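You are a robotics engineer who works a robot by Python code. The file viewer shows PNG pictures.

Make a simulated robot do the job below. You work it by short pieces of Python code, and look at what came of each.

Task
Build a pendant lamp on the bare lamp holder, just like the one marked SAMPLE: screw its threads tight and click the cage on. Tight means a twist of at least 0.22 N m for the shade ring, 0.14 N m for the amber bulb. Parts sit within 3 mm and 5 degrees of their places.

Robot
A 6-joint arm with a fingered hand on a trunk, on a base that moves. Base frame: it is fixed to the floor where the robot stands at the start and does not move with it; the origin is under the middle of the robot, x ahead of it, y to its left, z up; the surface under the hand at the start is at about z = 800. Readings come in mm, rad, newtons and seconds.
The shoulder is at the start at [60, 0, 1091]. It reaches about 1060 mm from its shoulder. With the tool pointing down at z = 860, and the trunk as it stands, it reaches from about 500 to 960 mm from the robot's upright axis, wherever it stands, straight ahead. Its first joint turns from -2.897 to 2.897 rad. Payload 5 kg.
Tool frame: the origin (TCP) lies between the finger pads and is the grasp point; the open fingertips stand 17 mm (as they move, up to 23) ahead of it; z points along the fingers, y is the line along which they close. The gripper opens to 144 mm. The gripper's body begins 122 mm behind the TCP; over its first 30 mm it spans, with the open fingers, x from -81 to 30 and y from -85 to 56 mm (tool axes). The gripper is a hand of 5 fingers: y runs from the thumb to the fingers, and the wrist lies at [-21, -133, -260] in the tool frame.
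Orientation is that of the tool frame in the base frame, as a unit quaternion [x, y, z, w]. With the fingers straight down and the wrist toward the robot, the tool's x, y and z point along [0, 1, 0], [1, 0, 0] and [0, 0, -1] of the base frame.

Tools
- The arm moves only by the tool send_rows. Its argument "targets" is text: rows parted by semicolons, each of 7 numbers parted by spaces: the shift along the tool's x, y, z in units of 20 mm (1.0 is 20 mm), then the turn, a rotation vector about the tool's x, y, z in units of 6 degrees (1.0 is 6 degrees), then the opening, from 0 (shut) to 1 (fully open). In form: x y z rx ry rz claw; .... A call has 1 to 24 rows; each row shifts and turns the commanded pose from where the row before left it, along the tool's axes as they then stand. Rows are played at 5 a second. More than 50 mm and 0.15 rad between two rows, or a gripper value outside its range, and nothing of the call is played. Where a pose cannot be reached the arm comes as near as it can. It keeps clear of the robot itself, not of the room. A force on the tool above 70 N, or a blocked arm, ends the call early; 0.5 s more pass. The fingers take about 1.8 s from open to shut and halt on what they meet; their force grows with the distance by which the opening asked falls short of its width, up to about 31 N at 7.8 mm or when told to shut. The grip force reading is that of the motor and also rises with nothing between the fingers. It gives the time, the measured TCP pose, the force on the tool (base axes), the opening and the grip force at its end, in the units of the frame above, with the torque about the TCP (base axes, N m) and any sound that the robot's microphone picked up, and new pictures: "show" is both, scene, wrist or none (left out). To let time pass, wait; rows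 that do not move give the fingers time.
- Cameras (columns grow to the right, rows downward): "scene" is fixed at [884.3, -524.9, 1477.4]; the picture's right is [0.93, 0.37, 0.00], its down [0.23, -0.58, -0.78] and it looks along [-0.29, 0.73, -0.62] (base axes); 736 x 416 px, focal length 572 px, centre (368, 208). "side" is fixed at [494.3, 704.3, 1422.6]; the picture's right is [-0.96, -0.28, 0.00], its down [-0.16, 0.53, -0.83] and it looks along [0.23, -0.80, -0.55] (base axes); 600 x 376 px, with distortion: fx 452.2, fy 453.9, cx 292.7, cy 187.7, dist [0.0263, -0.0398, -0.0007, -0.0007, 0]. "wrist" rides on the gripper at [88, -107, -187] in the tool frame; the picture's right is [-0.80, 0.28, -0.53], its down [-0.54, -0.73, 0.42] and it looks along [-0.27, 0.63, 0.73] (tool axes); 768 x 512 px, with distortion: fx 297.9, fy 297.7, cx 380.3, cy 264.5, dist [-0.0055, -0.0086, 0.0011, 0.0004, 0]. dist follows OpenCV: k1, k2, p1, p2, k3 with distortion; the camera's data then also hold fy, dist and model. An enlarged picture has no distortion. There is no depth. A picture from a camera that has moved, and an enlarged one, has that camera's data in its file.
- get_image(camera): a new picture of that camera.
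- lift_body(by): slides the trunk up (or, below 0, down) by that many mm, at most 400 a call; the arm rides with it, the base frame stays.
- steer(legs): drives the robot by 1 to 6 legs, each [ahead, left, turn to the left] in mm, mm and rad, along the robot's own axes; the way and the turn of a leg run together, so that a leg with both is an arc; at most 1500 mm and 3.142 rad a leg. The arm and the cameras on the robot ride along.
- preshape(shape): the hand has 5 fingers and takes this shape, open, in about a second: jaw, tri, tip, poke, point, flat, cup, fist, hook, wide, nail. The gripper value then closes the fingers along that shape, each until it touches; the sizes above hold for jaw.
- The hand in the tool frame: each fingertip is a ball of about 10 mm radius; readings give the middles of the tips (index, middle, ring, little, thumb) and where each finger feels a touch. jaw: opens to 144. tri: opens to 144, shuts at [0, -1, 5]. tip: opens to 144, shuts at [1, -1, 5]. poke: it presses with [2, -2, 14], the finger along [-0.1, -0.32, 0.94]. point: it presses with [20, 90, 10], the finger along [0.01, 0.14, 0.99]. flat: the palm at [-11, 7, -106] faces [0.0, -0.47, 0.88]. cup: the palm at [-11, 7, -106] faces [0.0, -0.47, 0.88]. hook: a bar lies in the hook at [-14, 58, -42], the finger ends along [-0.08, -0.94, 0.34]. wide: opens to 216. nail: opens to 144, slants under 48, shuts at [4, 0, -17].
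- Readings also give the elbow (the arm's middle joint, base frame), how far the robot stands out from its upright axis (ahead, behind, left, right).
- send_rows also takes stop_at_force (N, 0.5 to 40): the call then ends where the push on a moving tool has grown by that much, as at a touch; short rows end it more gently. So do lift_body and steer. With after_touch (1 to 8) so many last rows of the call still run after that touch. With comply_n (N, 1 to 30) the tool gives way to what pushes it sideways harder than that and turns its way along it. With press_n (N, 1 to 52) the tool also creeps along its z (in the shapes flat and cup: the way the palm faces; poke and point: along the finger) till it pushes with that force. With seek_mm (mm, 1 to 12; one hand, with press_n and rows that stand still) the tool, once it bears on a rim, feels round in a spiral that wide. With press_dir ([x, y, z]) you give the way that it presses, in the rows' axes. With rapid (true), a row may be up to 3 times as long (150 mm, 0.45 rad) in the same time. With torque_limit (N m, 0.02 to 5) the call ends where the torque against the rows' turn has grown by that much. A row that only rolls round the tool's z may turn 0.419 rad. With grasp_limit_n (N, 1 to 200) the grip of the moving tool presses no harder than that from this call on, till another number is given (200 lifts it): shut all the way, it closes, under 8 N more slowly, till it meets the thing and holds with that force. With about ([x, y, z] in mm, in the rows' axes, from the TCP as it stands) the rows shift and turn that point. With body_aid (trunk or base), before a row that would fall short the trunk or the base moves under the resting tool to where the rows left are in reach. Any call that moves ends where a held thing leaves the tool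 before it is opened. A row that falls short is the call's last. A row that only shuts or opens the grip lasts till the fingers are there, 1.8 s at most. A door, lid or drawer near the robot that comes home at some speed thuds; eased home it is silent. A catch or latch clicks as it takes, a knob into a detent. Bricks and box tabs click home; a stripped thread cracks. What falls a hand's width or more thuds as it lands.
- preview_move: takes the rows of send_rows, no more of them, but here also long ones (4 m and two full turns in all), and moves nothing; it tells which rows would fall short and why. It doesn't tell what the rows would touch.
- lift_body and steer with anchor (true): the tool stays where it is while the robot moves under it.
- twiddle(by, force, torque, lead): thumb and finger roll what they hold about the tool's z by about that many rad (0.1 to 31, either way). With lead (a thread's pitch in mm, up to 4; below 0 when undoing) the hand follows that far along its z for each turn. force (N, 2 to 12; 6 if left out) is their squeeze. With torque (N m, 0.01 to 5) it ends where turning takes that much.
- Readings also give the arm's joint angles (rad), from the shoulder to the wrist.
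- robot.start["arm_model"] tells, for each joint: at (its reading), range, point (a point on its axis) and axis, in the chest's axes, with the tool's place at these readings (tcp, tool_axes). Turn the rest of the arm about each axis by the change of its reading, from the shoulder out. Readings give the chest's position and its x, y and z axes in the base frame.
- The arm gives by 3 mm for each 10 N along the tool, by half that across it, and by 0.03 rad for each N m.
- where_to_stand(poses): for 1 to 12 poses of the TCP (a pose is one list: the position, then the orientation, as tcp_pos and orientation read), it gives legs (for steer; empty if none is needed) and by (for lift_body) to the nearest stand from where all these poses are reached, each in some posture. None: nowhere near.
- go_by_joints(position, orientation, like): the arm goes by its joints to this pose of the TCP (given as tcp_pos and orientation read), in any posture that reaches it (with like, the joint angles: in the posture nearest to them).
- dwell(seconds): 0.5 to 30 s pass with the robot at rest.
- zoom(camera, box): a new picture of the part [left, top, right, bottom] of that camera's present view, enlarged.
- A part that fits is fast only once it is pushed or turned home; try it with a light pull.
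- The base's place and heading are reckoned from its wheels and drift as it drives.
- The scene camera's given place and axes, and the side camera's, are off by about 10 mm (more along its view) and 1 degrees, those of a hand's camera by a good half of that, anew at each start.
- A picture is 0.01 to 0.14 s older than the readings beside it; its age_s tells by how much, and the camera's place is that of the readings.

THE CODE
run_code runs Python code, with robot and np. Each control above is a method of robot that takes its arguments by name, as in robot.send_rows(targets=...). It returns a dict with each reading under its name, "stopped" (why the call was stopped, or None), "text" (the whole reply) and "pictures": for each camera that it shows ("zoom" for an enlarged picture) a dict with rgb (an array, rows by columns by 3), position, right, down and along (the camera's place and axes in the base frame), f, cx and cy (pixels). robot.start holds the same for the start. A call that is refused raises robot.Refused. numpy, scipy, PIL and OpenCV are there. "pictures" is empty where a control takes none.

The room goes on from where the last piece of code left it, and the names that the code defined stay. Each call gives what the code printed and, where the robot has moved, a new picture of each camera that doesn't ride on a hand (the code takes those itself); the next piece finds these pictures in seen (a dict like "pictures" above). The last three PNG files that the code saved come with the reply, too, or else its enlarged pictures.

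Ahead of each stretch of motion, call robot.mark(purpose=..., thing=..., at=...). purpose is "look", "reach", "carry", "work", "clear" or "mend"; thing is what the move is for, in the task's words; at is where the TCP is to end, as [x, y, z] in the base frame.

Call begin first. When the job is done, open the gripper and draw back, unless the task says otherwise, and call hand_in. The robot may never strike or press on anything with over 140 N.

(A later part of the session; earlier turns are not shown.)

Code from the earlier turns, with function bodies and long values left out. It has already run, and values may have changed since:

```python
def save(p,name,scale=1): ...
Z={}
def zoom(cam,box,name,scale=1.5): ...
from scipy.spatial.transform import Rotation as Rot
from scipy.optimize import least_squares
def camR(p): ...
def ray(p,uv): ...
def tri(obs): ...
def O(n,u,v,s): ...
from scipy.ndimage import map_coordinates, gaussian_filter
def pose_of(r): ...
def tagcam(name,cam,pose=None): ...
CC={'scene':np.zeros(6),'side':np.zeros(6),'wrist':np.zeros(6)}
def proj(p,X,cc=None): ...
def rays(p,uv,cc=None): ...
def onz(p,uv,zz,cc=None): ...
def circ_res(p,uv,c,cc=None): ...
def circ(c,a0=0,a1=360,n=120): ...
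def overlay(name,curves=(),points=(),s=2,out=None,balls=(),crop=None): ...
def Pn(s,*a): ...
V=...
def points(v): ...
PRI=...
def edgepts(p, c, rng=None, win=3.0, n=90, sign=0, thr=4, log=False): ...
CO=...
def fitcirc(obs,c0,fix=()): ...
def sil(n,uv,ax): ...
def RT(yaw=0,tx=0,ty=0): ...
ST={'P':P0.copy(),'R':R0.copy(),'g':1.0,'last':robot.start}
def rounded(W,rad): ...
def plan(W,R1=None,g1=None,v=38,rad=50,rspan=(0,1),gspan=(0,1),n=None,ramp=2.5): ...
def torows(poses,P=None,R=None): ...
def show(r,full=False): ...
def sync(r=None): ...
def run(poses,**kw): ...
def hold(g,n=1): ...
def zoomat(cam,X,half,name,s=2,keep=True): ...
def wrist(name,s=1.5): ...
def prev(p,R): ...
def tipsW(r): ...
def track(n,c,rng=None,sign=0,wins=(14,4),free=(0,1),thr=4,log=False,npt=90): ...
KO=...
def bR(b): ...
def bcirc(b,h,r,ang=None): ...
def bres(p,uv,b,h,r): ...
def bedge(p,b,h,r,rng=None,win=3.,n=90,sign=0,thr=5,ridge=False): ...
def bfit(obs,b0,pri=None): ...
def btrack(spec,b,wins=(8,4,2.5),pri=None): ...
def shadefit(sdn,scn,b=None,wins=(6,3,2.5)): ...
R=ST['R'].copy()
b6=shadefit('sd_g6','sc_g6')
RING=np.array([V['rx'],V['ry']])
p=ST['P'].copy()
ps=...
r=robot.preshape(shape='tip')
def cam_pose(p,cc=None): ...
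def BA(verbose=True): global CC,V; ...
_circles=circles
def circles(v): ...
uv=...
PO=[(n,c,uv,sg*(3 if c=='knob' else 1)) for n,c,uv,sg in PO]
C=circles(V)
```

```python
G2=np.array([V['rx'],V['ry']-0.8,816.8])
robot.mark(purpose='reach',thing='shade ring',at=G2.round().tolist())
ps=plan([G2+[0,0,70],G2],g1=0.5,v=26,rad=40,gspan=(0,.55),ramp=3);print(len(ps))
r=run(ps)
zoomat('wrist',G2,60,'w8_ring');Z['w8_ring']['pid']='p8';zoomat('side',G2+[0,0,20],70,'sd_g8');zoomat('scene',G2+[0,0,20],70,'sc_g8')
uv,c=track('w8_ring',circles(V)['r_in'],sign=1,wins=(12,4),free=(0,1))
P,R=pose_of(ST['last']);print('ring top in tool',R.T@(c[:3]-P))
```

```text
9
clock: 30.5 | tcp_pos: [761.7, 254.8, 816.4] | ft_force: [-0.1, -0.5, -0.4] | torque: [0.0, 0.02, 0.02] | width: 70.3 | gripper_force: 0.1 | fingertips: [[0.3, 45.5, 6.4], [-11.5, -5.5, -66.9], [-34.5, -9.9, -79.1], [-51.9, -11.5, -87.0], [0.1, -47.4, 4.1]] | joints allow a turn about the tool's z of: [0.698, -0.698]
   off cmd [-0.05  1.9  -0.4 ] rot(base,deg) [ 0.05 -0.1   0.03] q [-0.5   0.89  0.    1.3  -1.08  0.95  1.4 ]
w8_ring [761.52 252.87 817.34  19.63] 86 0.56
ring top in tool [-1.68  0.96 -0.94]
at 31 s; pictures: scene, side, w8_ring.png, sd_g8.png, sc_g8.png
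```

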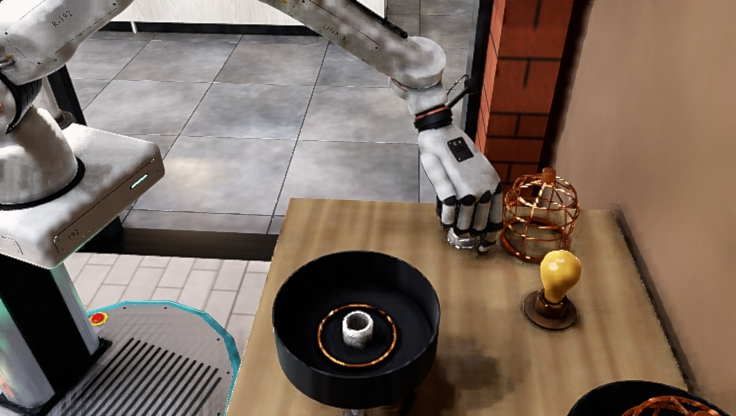

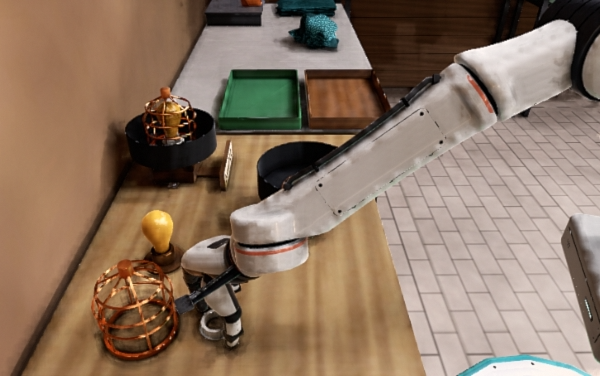

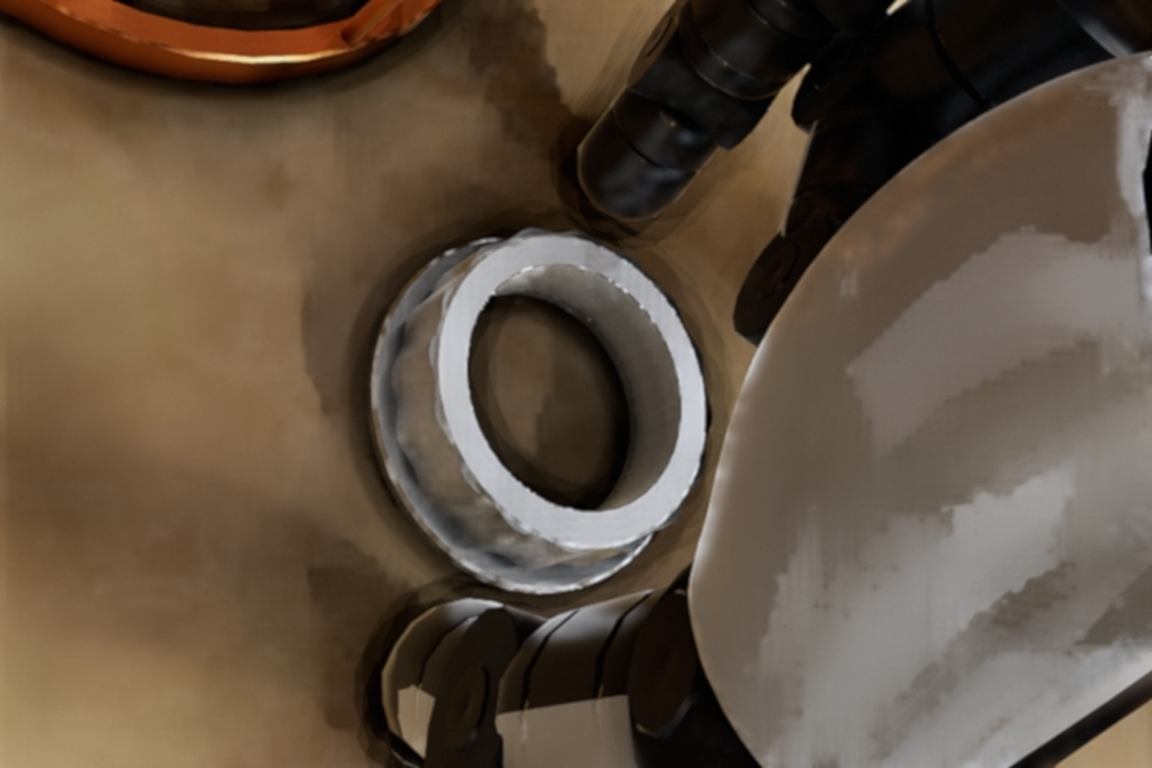

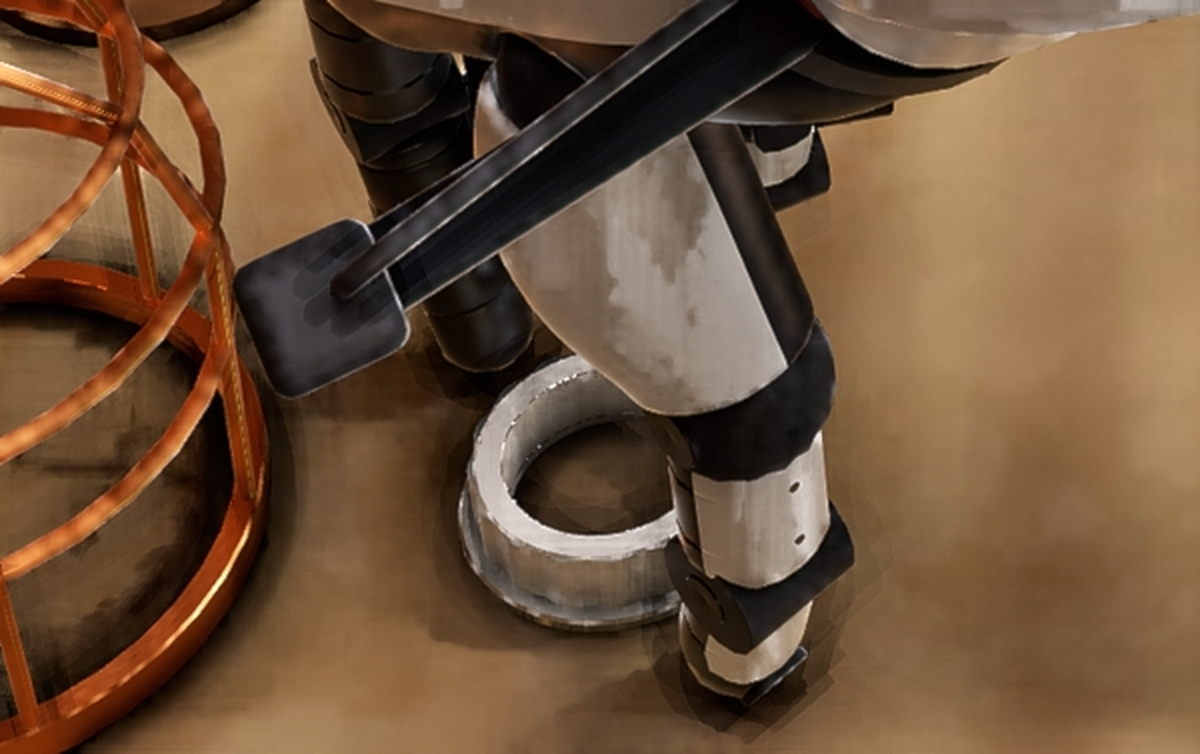

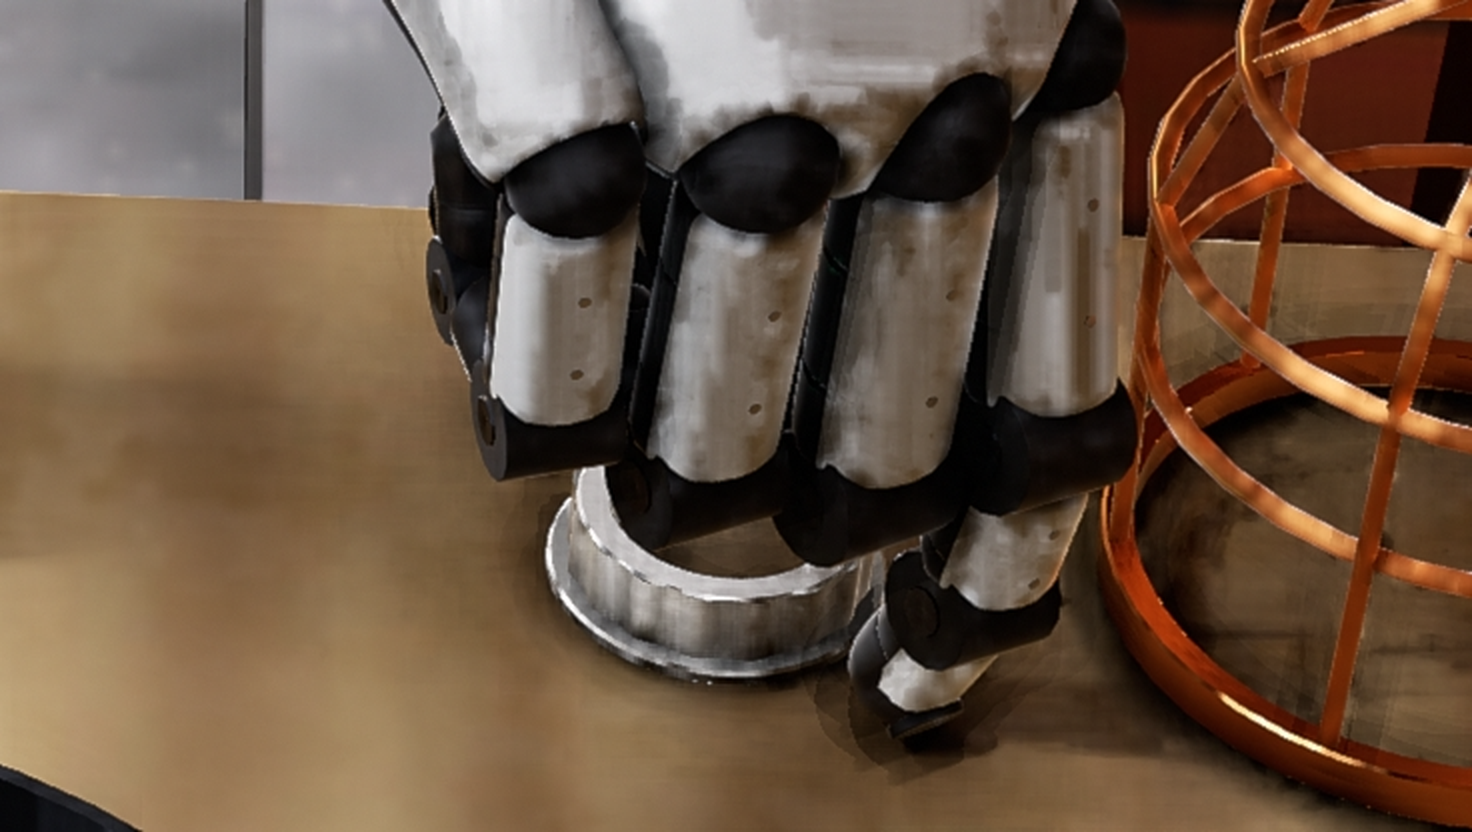

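```python
p=ST['P']+ST['R']@np.array([-1.4,0.8,0]);R=ST['R'].copy()
r=run([(p,R,0.44),(p,R,0.38),(p,R,0.0),(p,R,0.0)],grasp_limit_n=15)
zoomat('wrist',G2,60,'w9_ring');Z['w9_ring']['pid']='p9'
uv,c=track('w9_ring',circles(V)['r_in'],sign=1,wins=(12,4),free=(0,1))
P,R=pose_of(ST['last']);print('ring top in tool',R.T@(c[:3]-P))
```

```text
clock: 32.0 | tcp_pos: [761.7, 253.2, 817.4] | ft_force: [-0.5, -1.1, 0.2] | mean force: [0.14, -0.24, 1.06] | torque: [-0.01, -0.01, 0.04] | width: 46.0 | gripper_force: 13.1 | fingertips: [[-0.4, 33.5, 4.7], [-11.5, -5.5, -66.9], [-35.0, -10.9, -78.1], [-50.2, -12.6, -87.9], [0.0, -35.2, 4.3]] | touch: [[-0.7, 27.8, 8.6], -, -, -, [1.8, -24.6, 3.9]] | joints allow a turn about the tool's z of: [0.698, -0.698]
   off cmd [0.09 1.9  0.6 ] rot(base,deg) [-0.05 -0.15  0.03] q [-0.49  0.88  0.    1.3  -1.09  0.95  1.4 ]
w9_ring [761.4  253.47 817.34  19.63] 89 0.57
ring top in tool [ 0.05 -0.41  0.06]
at 32 s; pictures: scene, side, w9_ring.png
```

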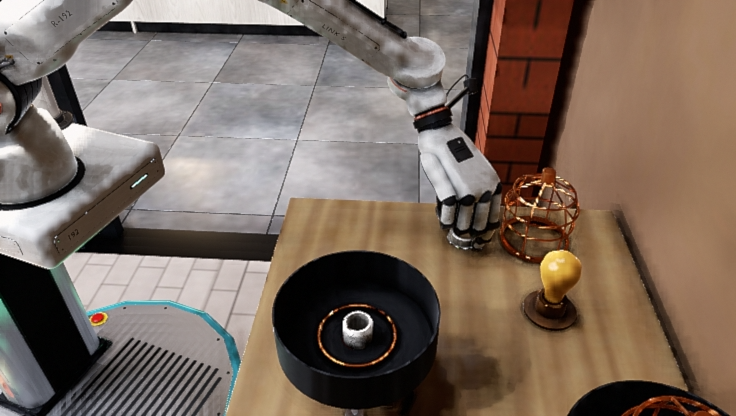

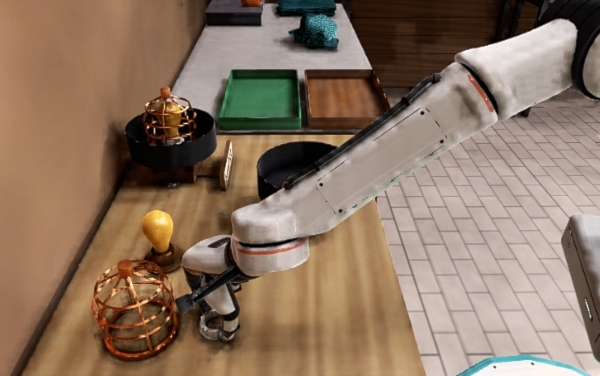

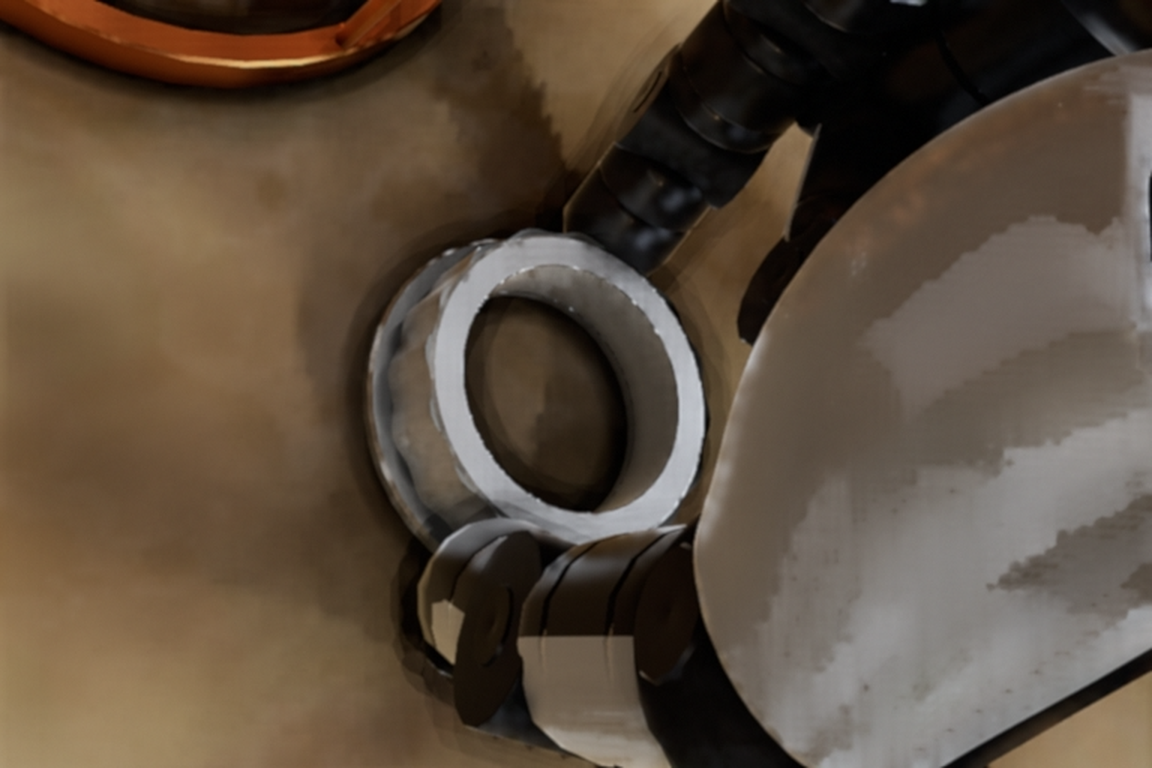

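```python
H=np.array([V['hx'],V['hy']])
robot.mark(purpose='carry',thing='shade ring',at=[696,-80,918])
p=ST['P'].copy();T=np.array([H[0],H[1]-1.0,935.])
ps=plan([p+[-6,-10,175],T+[0,0,62],T],R1=RT(0,0),v=34,rad=[100,50],rspan=(0.22,.88),ramp=3);print(len(ps))
print(np.array([q[0] for q in ps]).round())
r=run(ps)
zoomat('wrist',T-[0,0,10],55,'w10_ring');Z['w10_ring']['pid']='p10';zoomat('side',T-[0,0,10],55,'sd_g10');zoomat('scene',T-[0,0,10],55,'sc_g10')
```

```text
18
[[761. 251. 825.]
 [761. 250. 844.]
 [760. 248. 874.]
 [758. 245. 907.]
 [756. 237. 939.]
 [752. 219. 966.]
 [747. 192. 984.]
 [741. 161. 992.]
 [735. 129. 994.]
 [729.  96. 994.]
 [723.  64. 995.]
 [717.  31. 995.]
 [711.  -1. 996.]
 [705. -34. 996.]
 [699. -65. 988.]
 [696. -79. 962.]
 [696. -81. 943.]
 [696. -81. 935.]]
clock: 36.6 | tcp_pos: [696.0, -78.5, 935.6] | ft_force: [0.5, 1.0, 0.2] | torque: [0.02, 0.02, -0.02] | width: 45.3 | gripper_force: 14.9 | fingertips: [[-0.7, 31.1, 4.3], [-11.9, -1.9, -82.8], [-35.7, -5.3, -93.5], [-51.9, -8.2, -100.2], [0.5, -32.7, 4.2]] | touch: [[-0.7, 23.9, 5.0], -, -, -, [0.6, -25.6, 3.7]] | joints allow a turn about the tool's z of: [0.0, 0.0]
   off cmd [0.06 2.34 0.6 ] rot(base,deg) [-0.    0.16  0.16] q [ 0.2   0.35  0.    1.86  0.3   0.37 -0.63]
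at 37 s; pictures: scene, side, w10_ring.png, sd_g10.png, sc_g10.png
```

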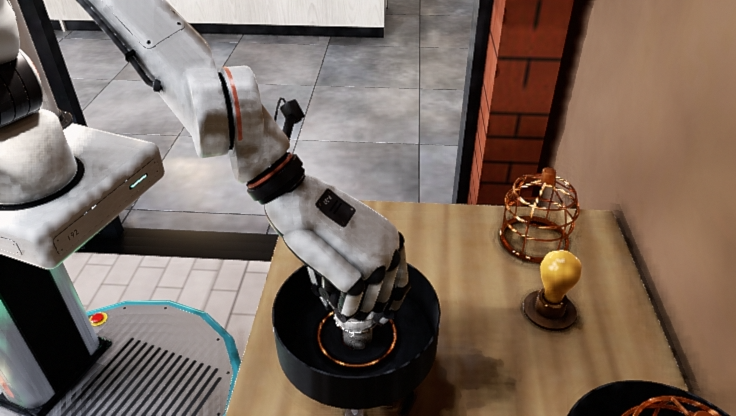

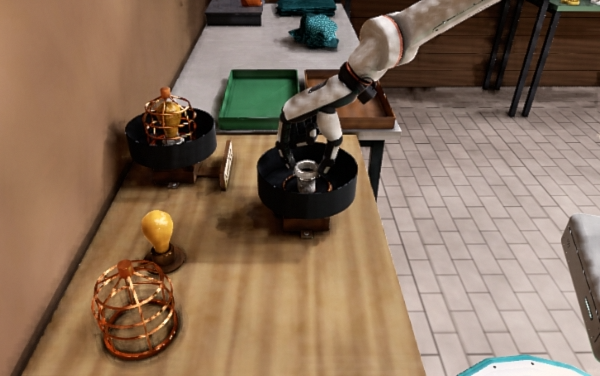

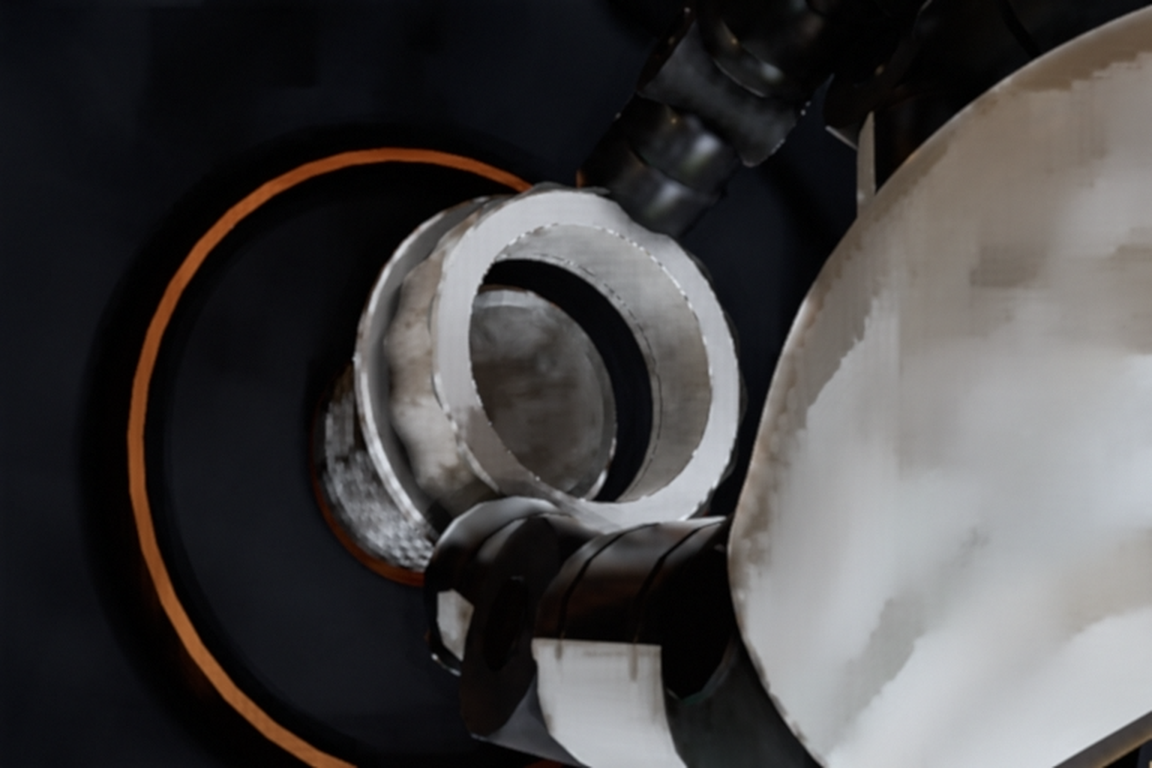

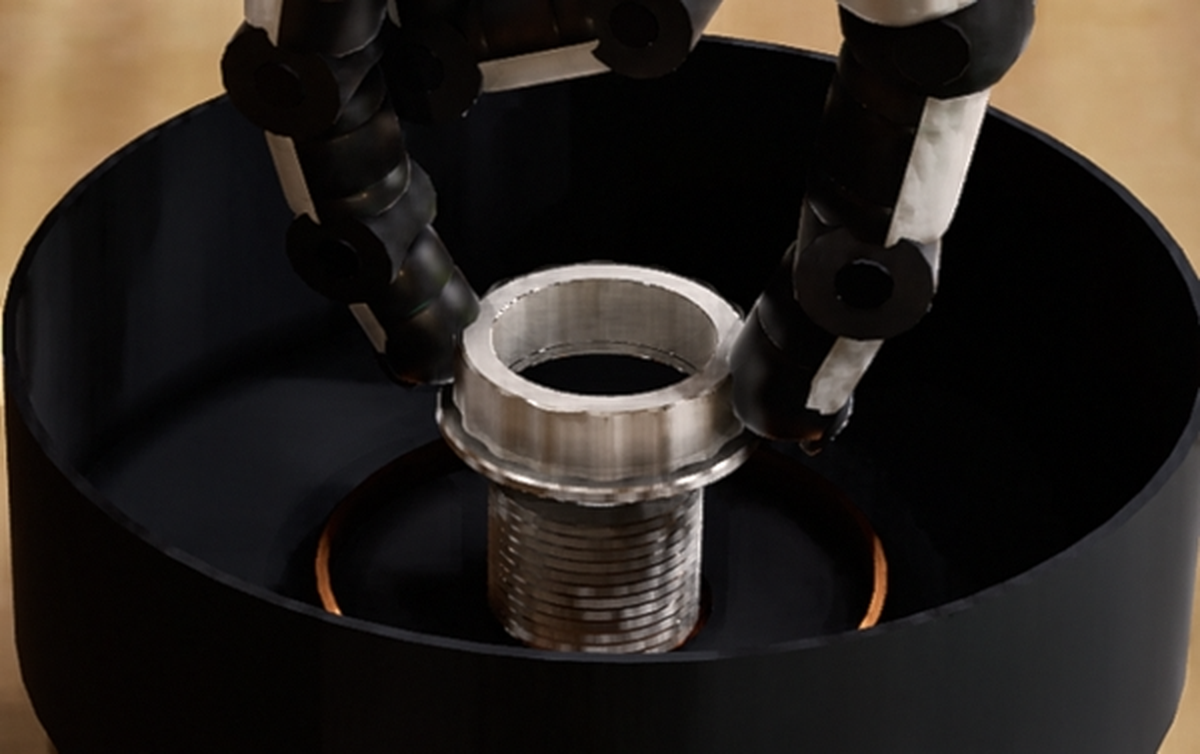

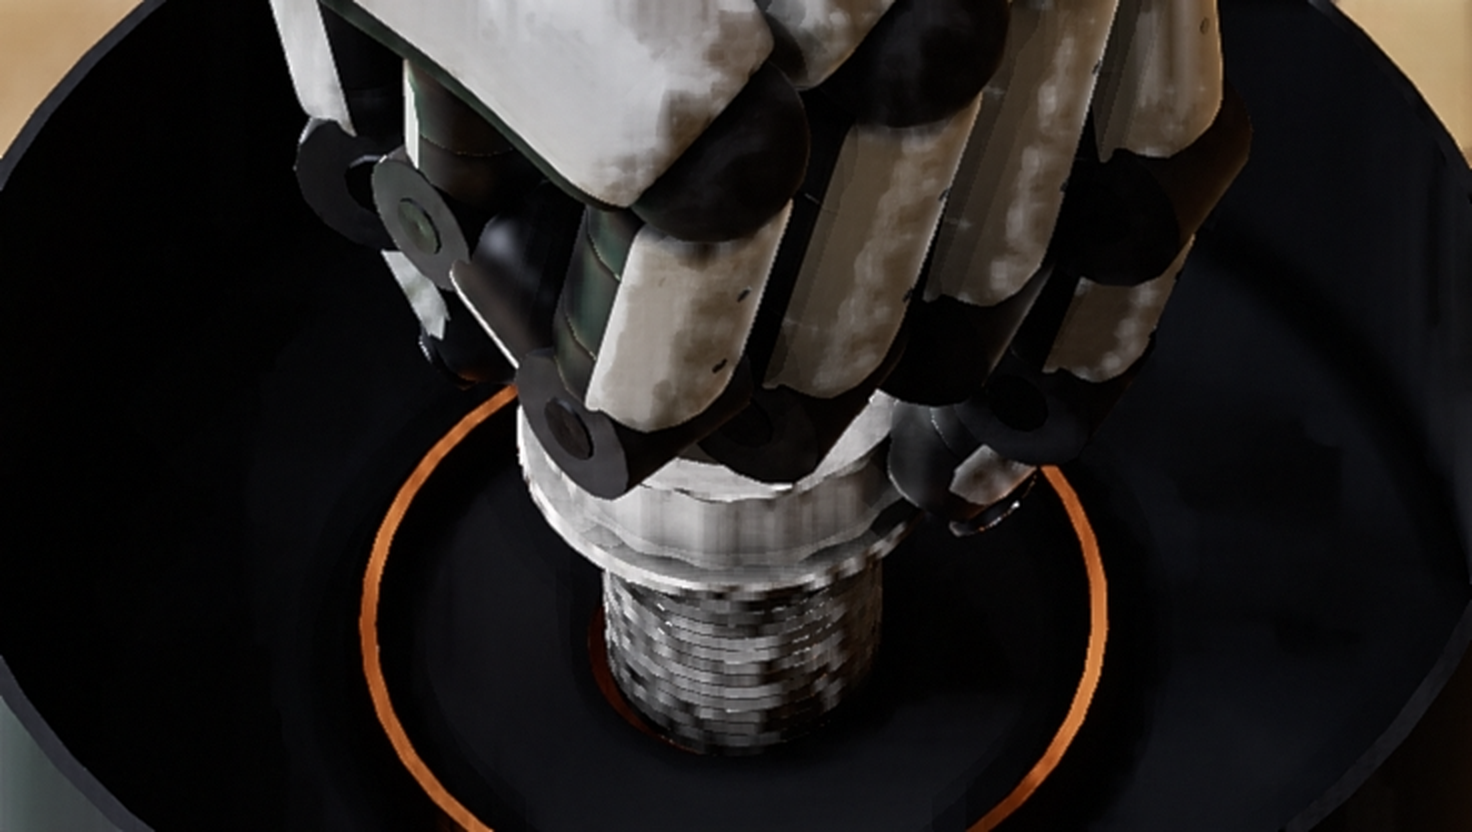

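```python
RI=(15.9,19.6);RF=(0.6,28.7)
obs=[('sd_g10',*RI,Pn(2,491,335,719,340,605,278,605,396,525,296,685,298,525,378,685,380)),('sd_g10',*RF,Pn(2,437,415,600,505,500,486,700,489)),
('sc_g10',*RF,Pn(2,740,591,600,562,870,564,530,495)),
('w10_ring',*RI,Pn(1.5,470,345,711,390,565,224,610,503,500,250,670,280,520,455,680,465)),('w10_ring',*RF,Pn(1.5,355,365,385,270,440,212,390,490))]
b=np.array([696,-80,919,0,0.])
s=least_squares(lambda b:np.concatenate([bres(Z[n],uv,b,h,r) for n,h,r,uv in obs]),b,loss='soft_l1');b=s.x;print(b[:3],np.degrees(b[3:]),np.std(s.fun))
b10,ob=btrack([('sd_g10',*RI,[(0,60)],0),('w10_ring',*RI,None,0),('sc_g10',*RF,[(0,45)],-1),('sd_g10',*RF,[(0,80)],-1),('w10_ring',*RF,[(60,50)],-1)],b,wins=(3,2))
print(H)
hc=[circ((V['hx'],V['hy'],V['h_top'],14.8)),circ((V['hx'],V['hy'],V['h_top']-2.5,19)),circ((V['hx'],V['hy'],878,19)),bcirc(b6,9.7,50)]
for n in['sd_g10','sc_g10','w10_ring']: overlay(n,[bcirc(b10,*c) for c in(RI,RF)]+hc,s=1.5 if n[0]=='w' else 2)
```

```text
[694.92 -77.8  919.01] [-0.07  1.15] 1.8230208138970287
body [694.81 -77.85 919.36] tilt deg [-0.3   0.75] med res 0.43 [('sd_g10', 29, -0.18), ('w10_ring', 87, -0.14), ('sc_g10', 14, -0.21), ('sd_g10', 28, 1.03), ('w10_ring', 1, 0.79)]
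[695.94 -79.84]
at 37 s; pictures: ov_sd_g10.png, ov_sc_g10.png, ov_w10_ring.png
```

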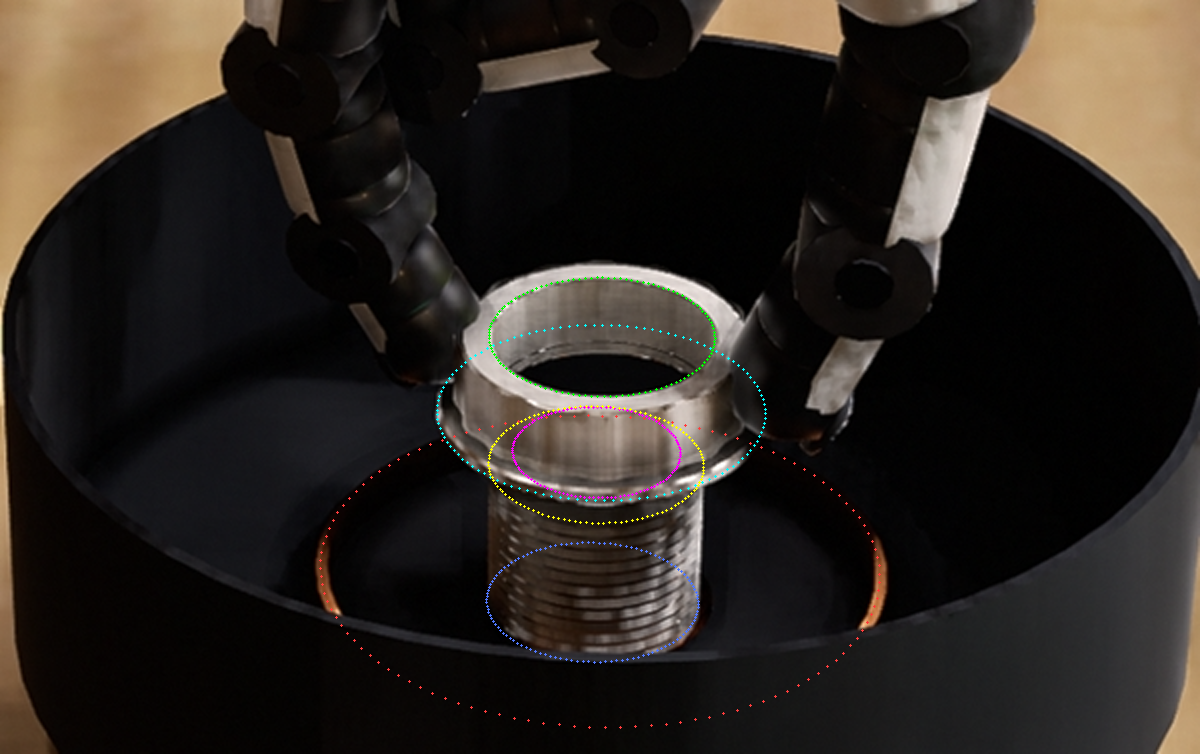

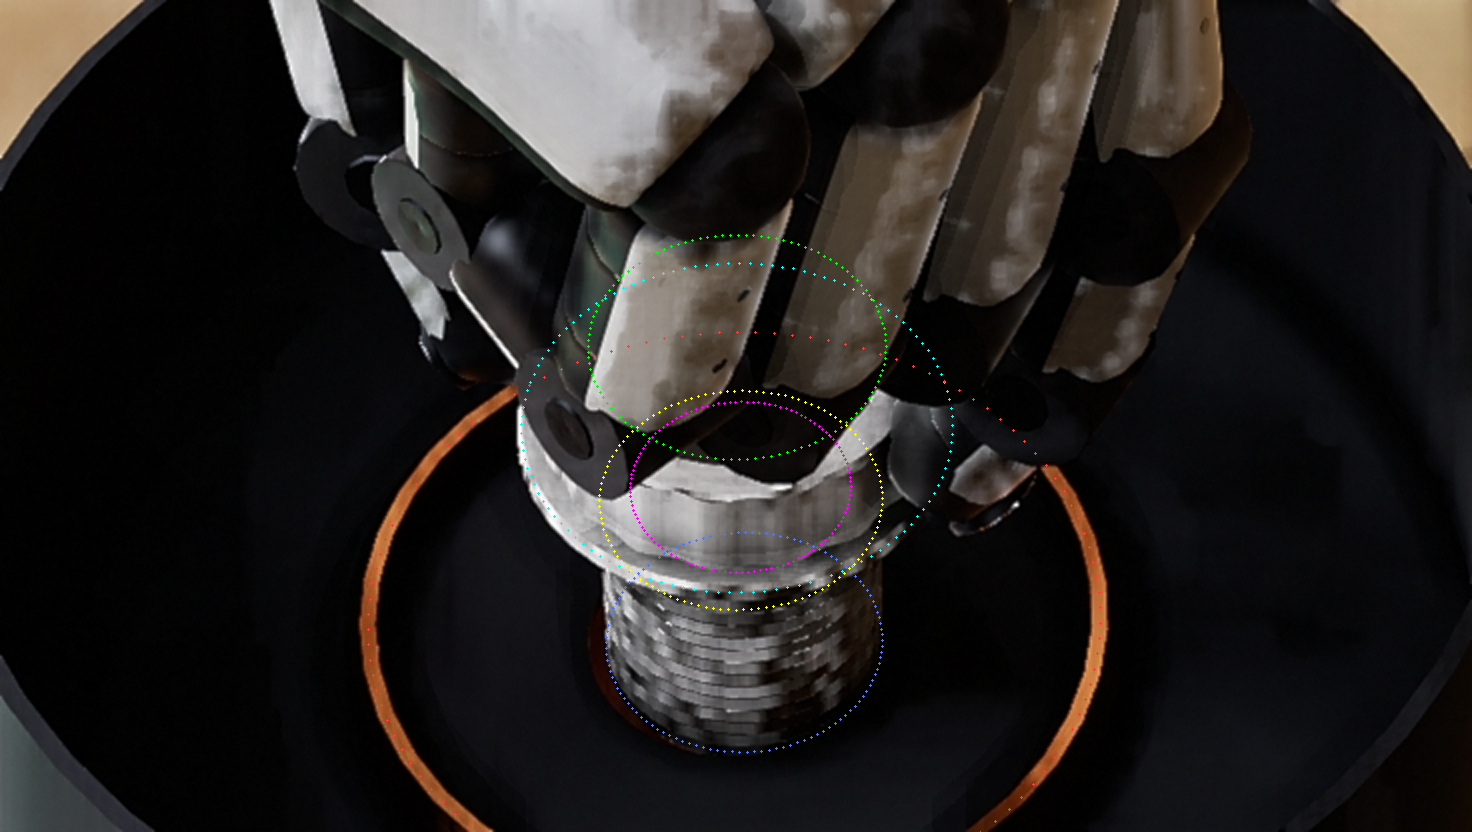

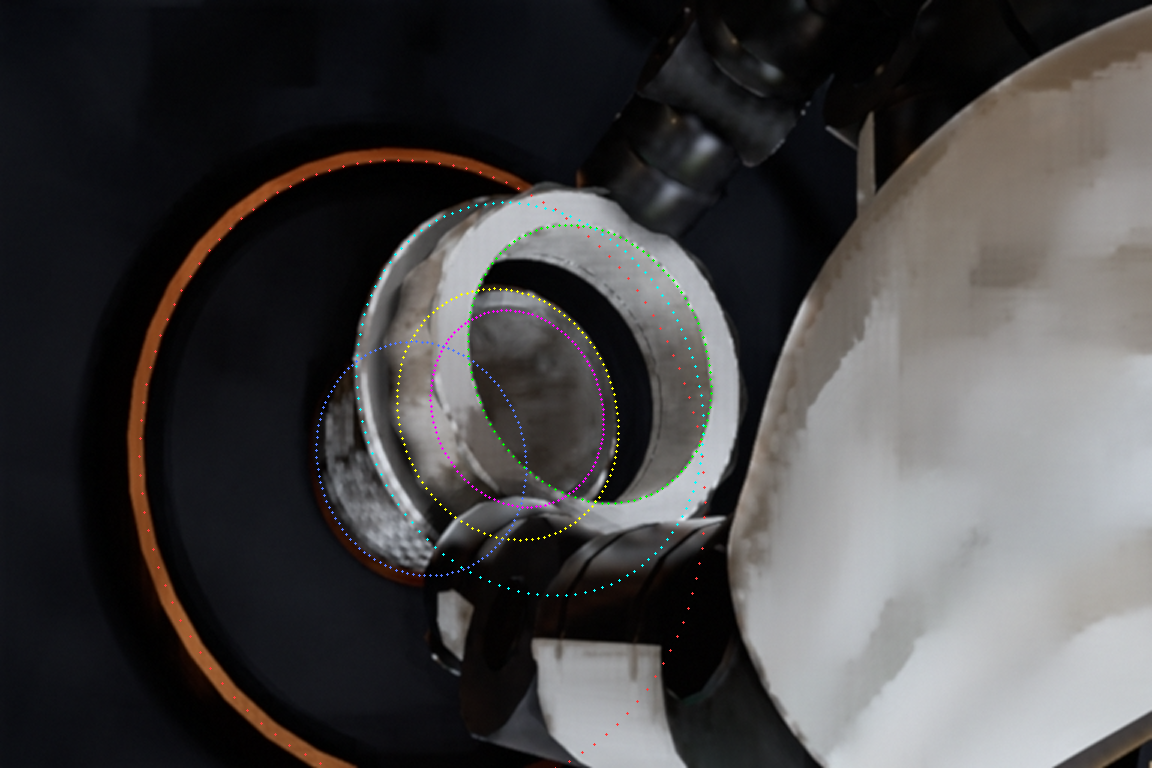

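```python
p1=ST['P']+[1.3,-1.6,-5];R=ST['R'].copy()
ps=[(ST['P']+[0.9,-1.1,-2],R,0.),(p1,R,0.)]+[(p1-[0,0,d],R,0.) for d in np.arange(2.5,36,2.5)]
r=run(ps,stop_at_force=4)
T=np.array([H[0],H[1],905.])
def look(k,T=T,half=55,cams=('wrist','side','scene')):
    if 'wrist' in cams: zoomat('wrist',T,half,f'w{k}_z');Z[f'w{k}_z']['pid']=f'p{k}'
    if 'side' in cams: zoomat('side',T,half,f'sd_g{k}')
    if 'scene' in cams: zoomat('scene',T,half,f'sc_g{k}')
look(11)
```

```text
clock: 40.2 | tcp_pos: [697.1, -81.3, 901.9] | ft_force: [-0.5, 2.2, 1.9] | torque: [0.01, -0.02, 0.01] | width: 45.2 | gripper_force: 15.5 | fingertips: [[-0.7, 31.1, 4.3], [-11.9, -1.9, -82.8], [-35.7, -5.3, -93.5], [-51.9, -8.2, -100.2], [-0.9, -33.1, 3.7]] | touch: [[-1.1, 24.0, 5.6], -, -, -, [1.3, -25.2, 3.7]] | joints allow a turn about the tool's z of: [0.0, 0.0] | stopped in row 15: the force on the tool changed by as much as was asked; the commanded pose now lies on the row's line, as far along as the tool got
   off cmd [-0.14  1.14  6.9 ] rot(base,deg) [0.08 0.08 0.16] q [ 0.2   0.41  0.    1.87  0.43  0.3  -0.73]
STOP/sync: stopped in row 15: the force on the tool changed by as much as was asked; the commanded pose now lies on the row's line, as far along as the tool got
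at 40 s; pictures: scene, side, w11_z.png, sd_g11.png, sc_g11.png
```

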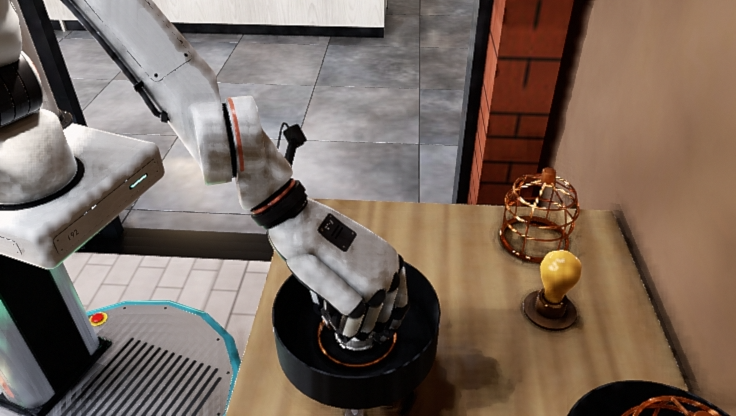

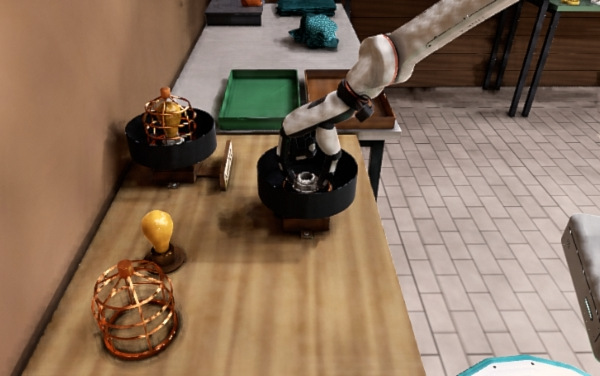

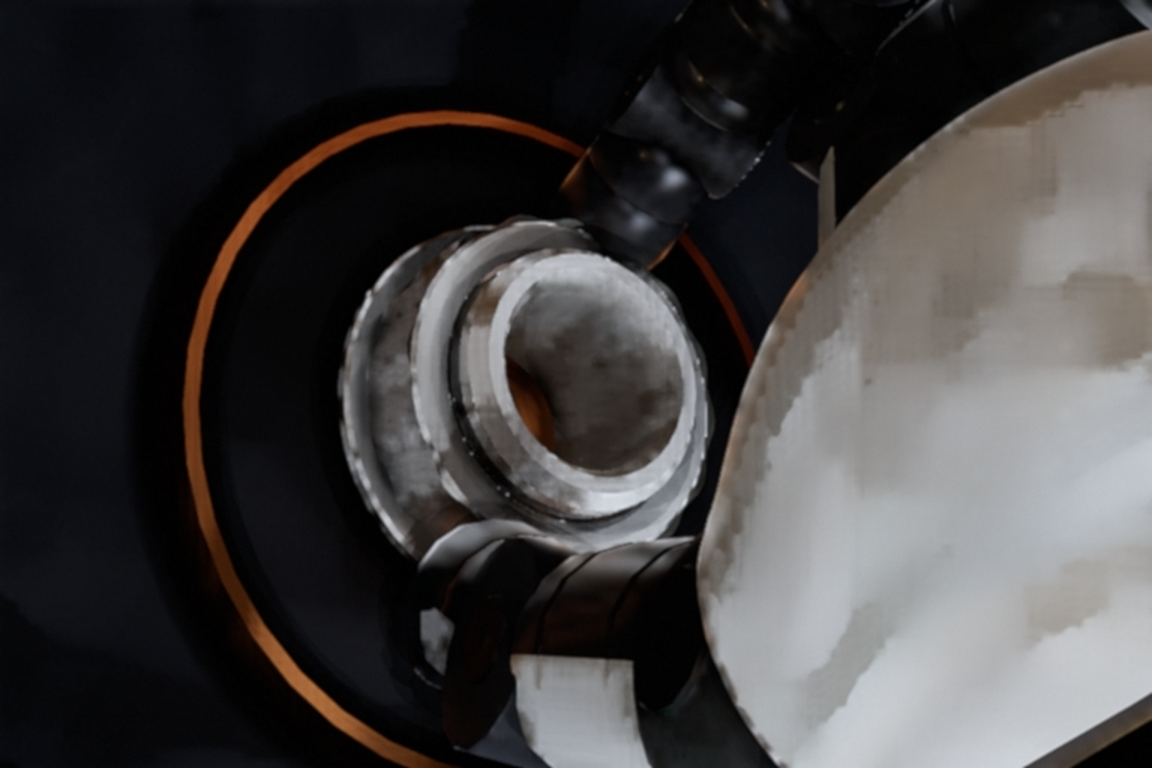

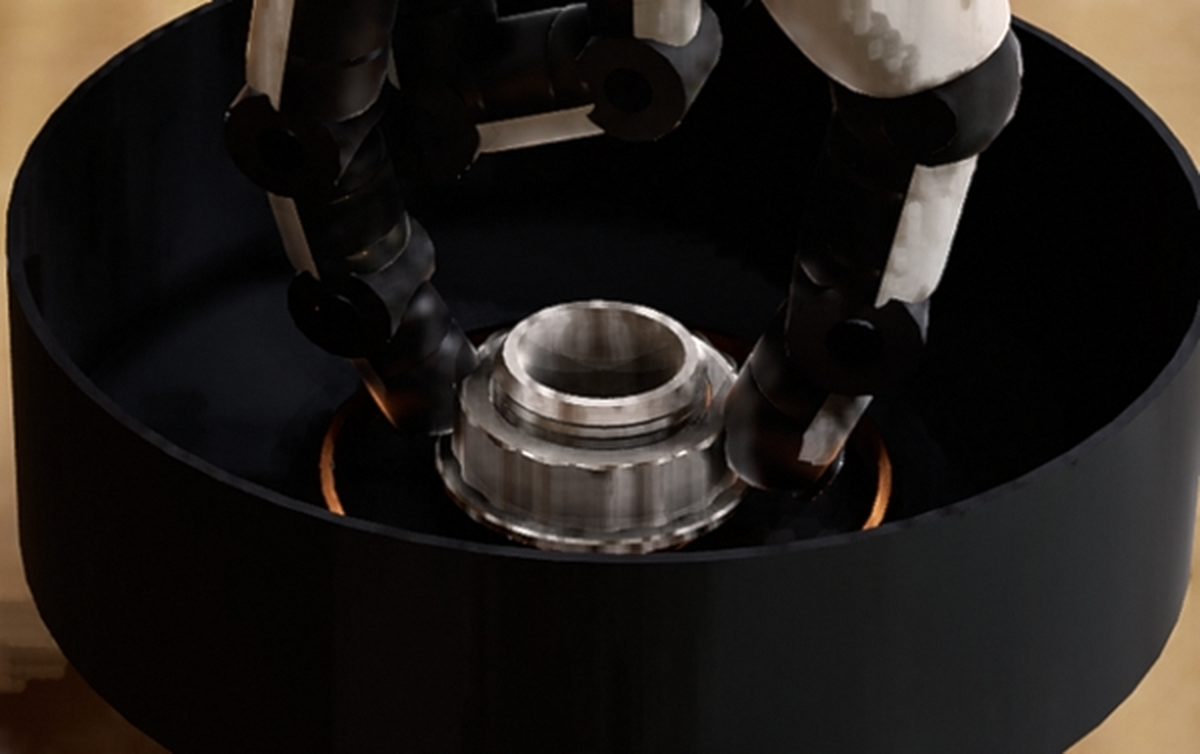

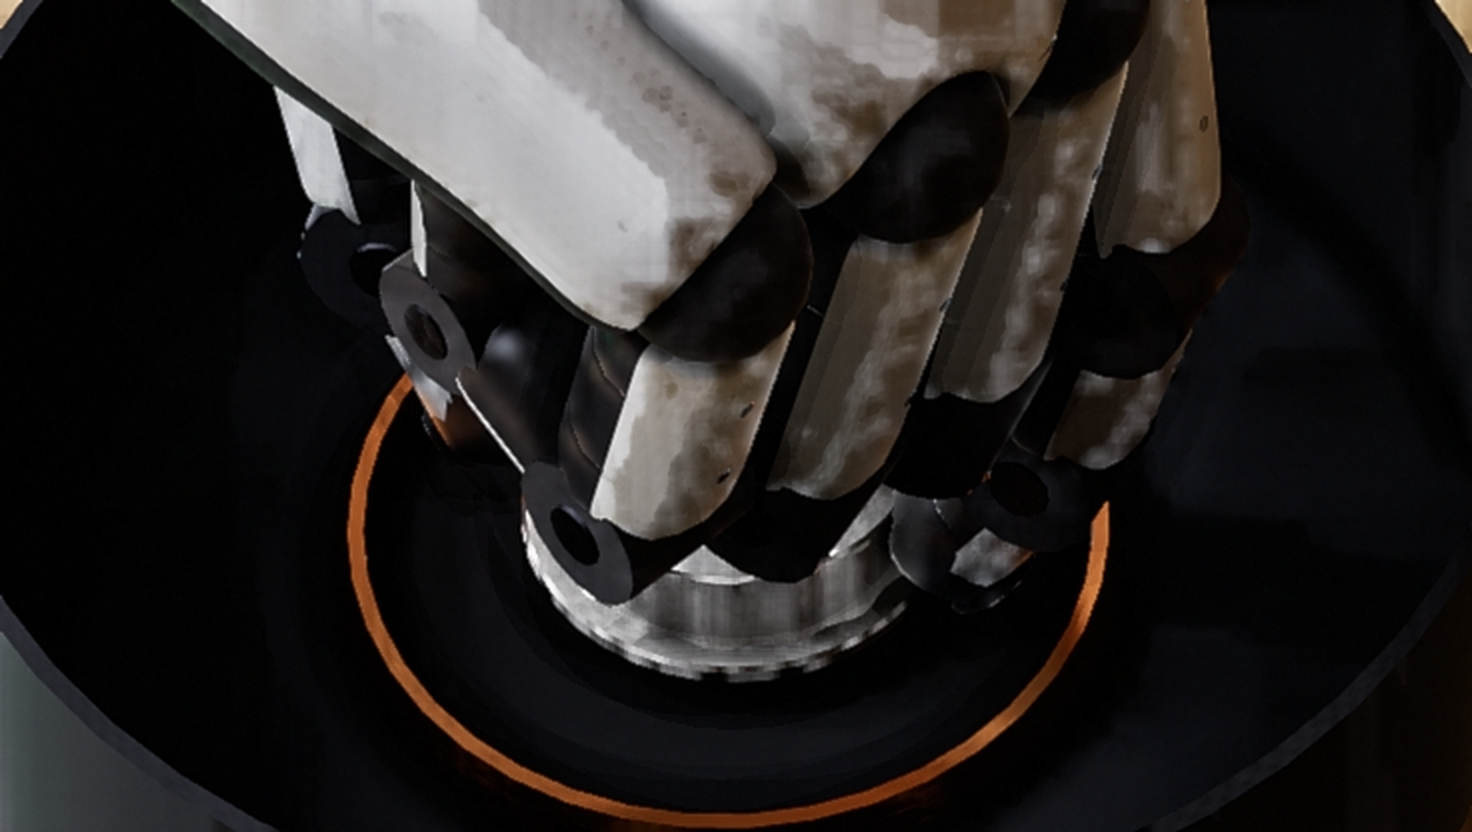

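```python
def pitch(n,z0=880,z1=903,da=0):
    p=Z[n];o,_=cam_pose(p);a0=np.arctan2(o[1]-H[1],o[0]-H[0])+np.radians(da)
    zs=np.arange(z0,z1,0.1);g=np.asarray(p['rgb'],float).mean(2);best=[]
    per=np.arange(1.2,6,0.02);S=np.zeros(len(per))
    for a in a0+np.radians(np.arange(-25,26,5)):
        uv=proj(p,np.c_[np.full(len(zs),H[0]+19*np.cos(a)),np.full(len(zs),H[1]+19*np.sin(a)),zs])
        s=map_coordinates(g,[uv[:,1]-.5,uv[:,0]-.5],order=1);s=(s-gaussian_filter(s,25))*np.hanning(len(s))
        S+=np.abs(np.exp(2j*np.pi*zs[None]/per[:,None])@s)
    print(n,per[np.argmax(S)])
pitch('sd_holder');pitch('sd_g10',882,902);pitch('sd_g6');pitch('w1_holder',877,890,-10);pitch('sd_g7')
b=np.array([H[0],H[1],886,0,0.])
RO=(15.9,25.3)
b11,ob=btrack([('sc_g11',*RF,[(0,50)],-1),('w11_z',*RF,[(40,60)],-1),('sd_g11',*RF,[(50,25),(-45,20)],-1)],b,wins=(6,3),pri=np.array([.3,.3,10,.005,.005]))
overlay('w11_z',[bcirc(b11,*c) for c in(RI,RF,RO)]+hc,s=1.5);overlay('sd_g11',[bcirc(b11,*c) for c in(RI,RF,RO)]+hc)
print(robot.preview_move(targets='; '.join(['0 0 0 0 0 1 0']*8))['text'])
```

```text
sd_holder 2.500000000000001
sd_g10 2.5200000000000014
sd_g6 2.5200000000000014
w1_holder 2.5200000000000014
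sd_g7 2.580000000000001
body [696.21 -79.92 887.67] tilt deg [ 0.04 -0.18] med res 0.27 [('sc_g11', 15, -0.03), ('w11_z', 12, -0.3), ('sd_g11', 20, 0.07)]
every row is in reach
fingertips at the last pose, as now bent (base frame): [[718.0, -103.0, 897.0], [686.0, -86.0, 985.0], [666.0, -100.0, 995.0], [653.0, -109.0, 1002.0], [674.0, -57.0, 898.0]]
at 40 s; pictures: scene, side, ov_w11_z.png, ov_sd_g11.png
```

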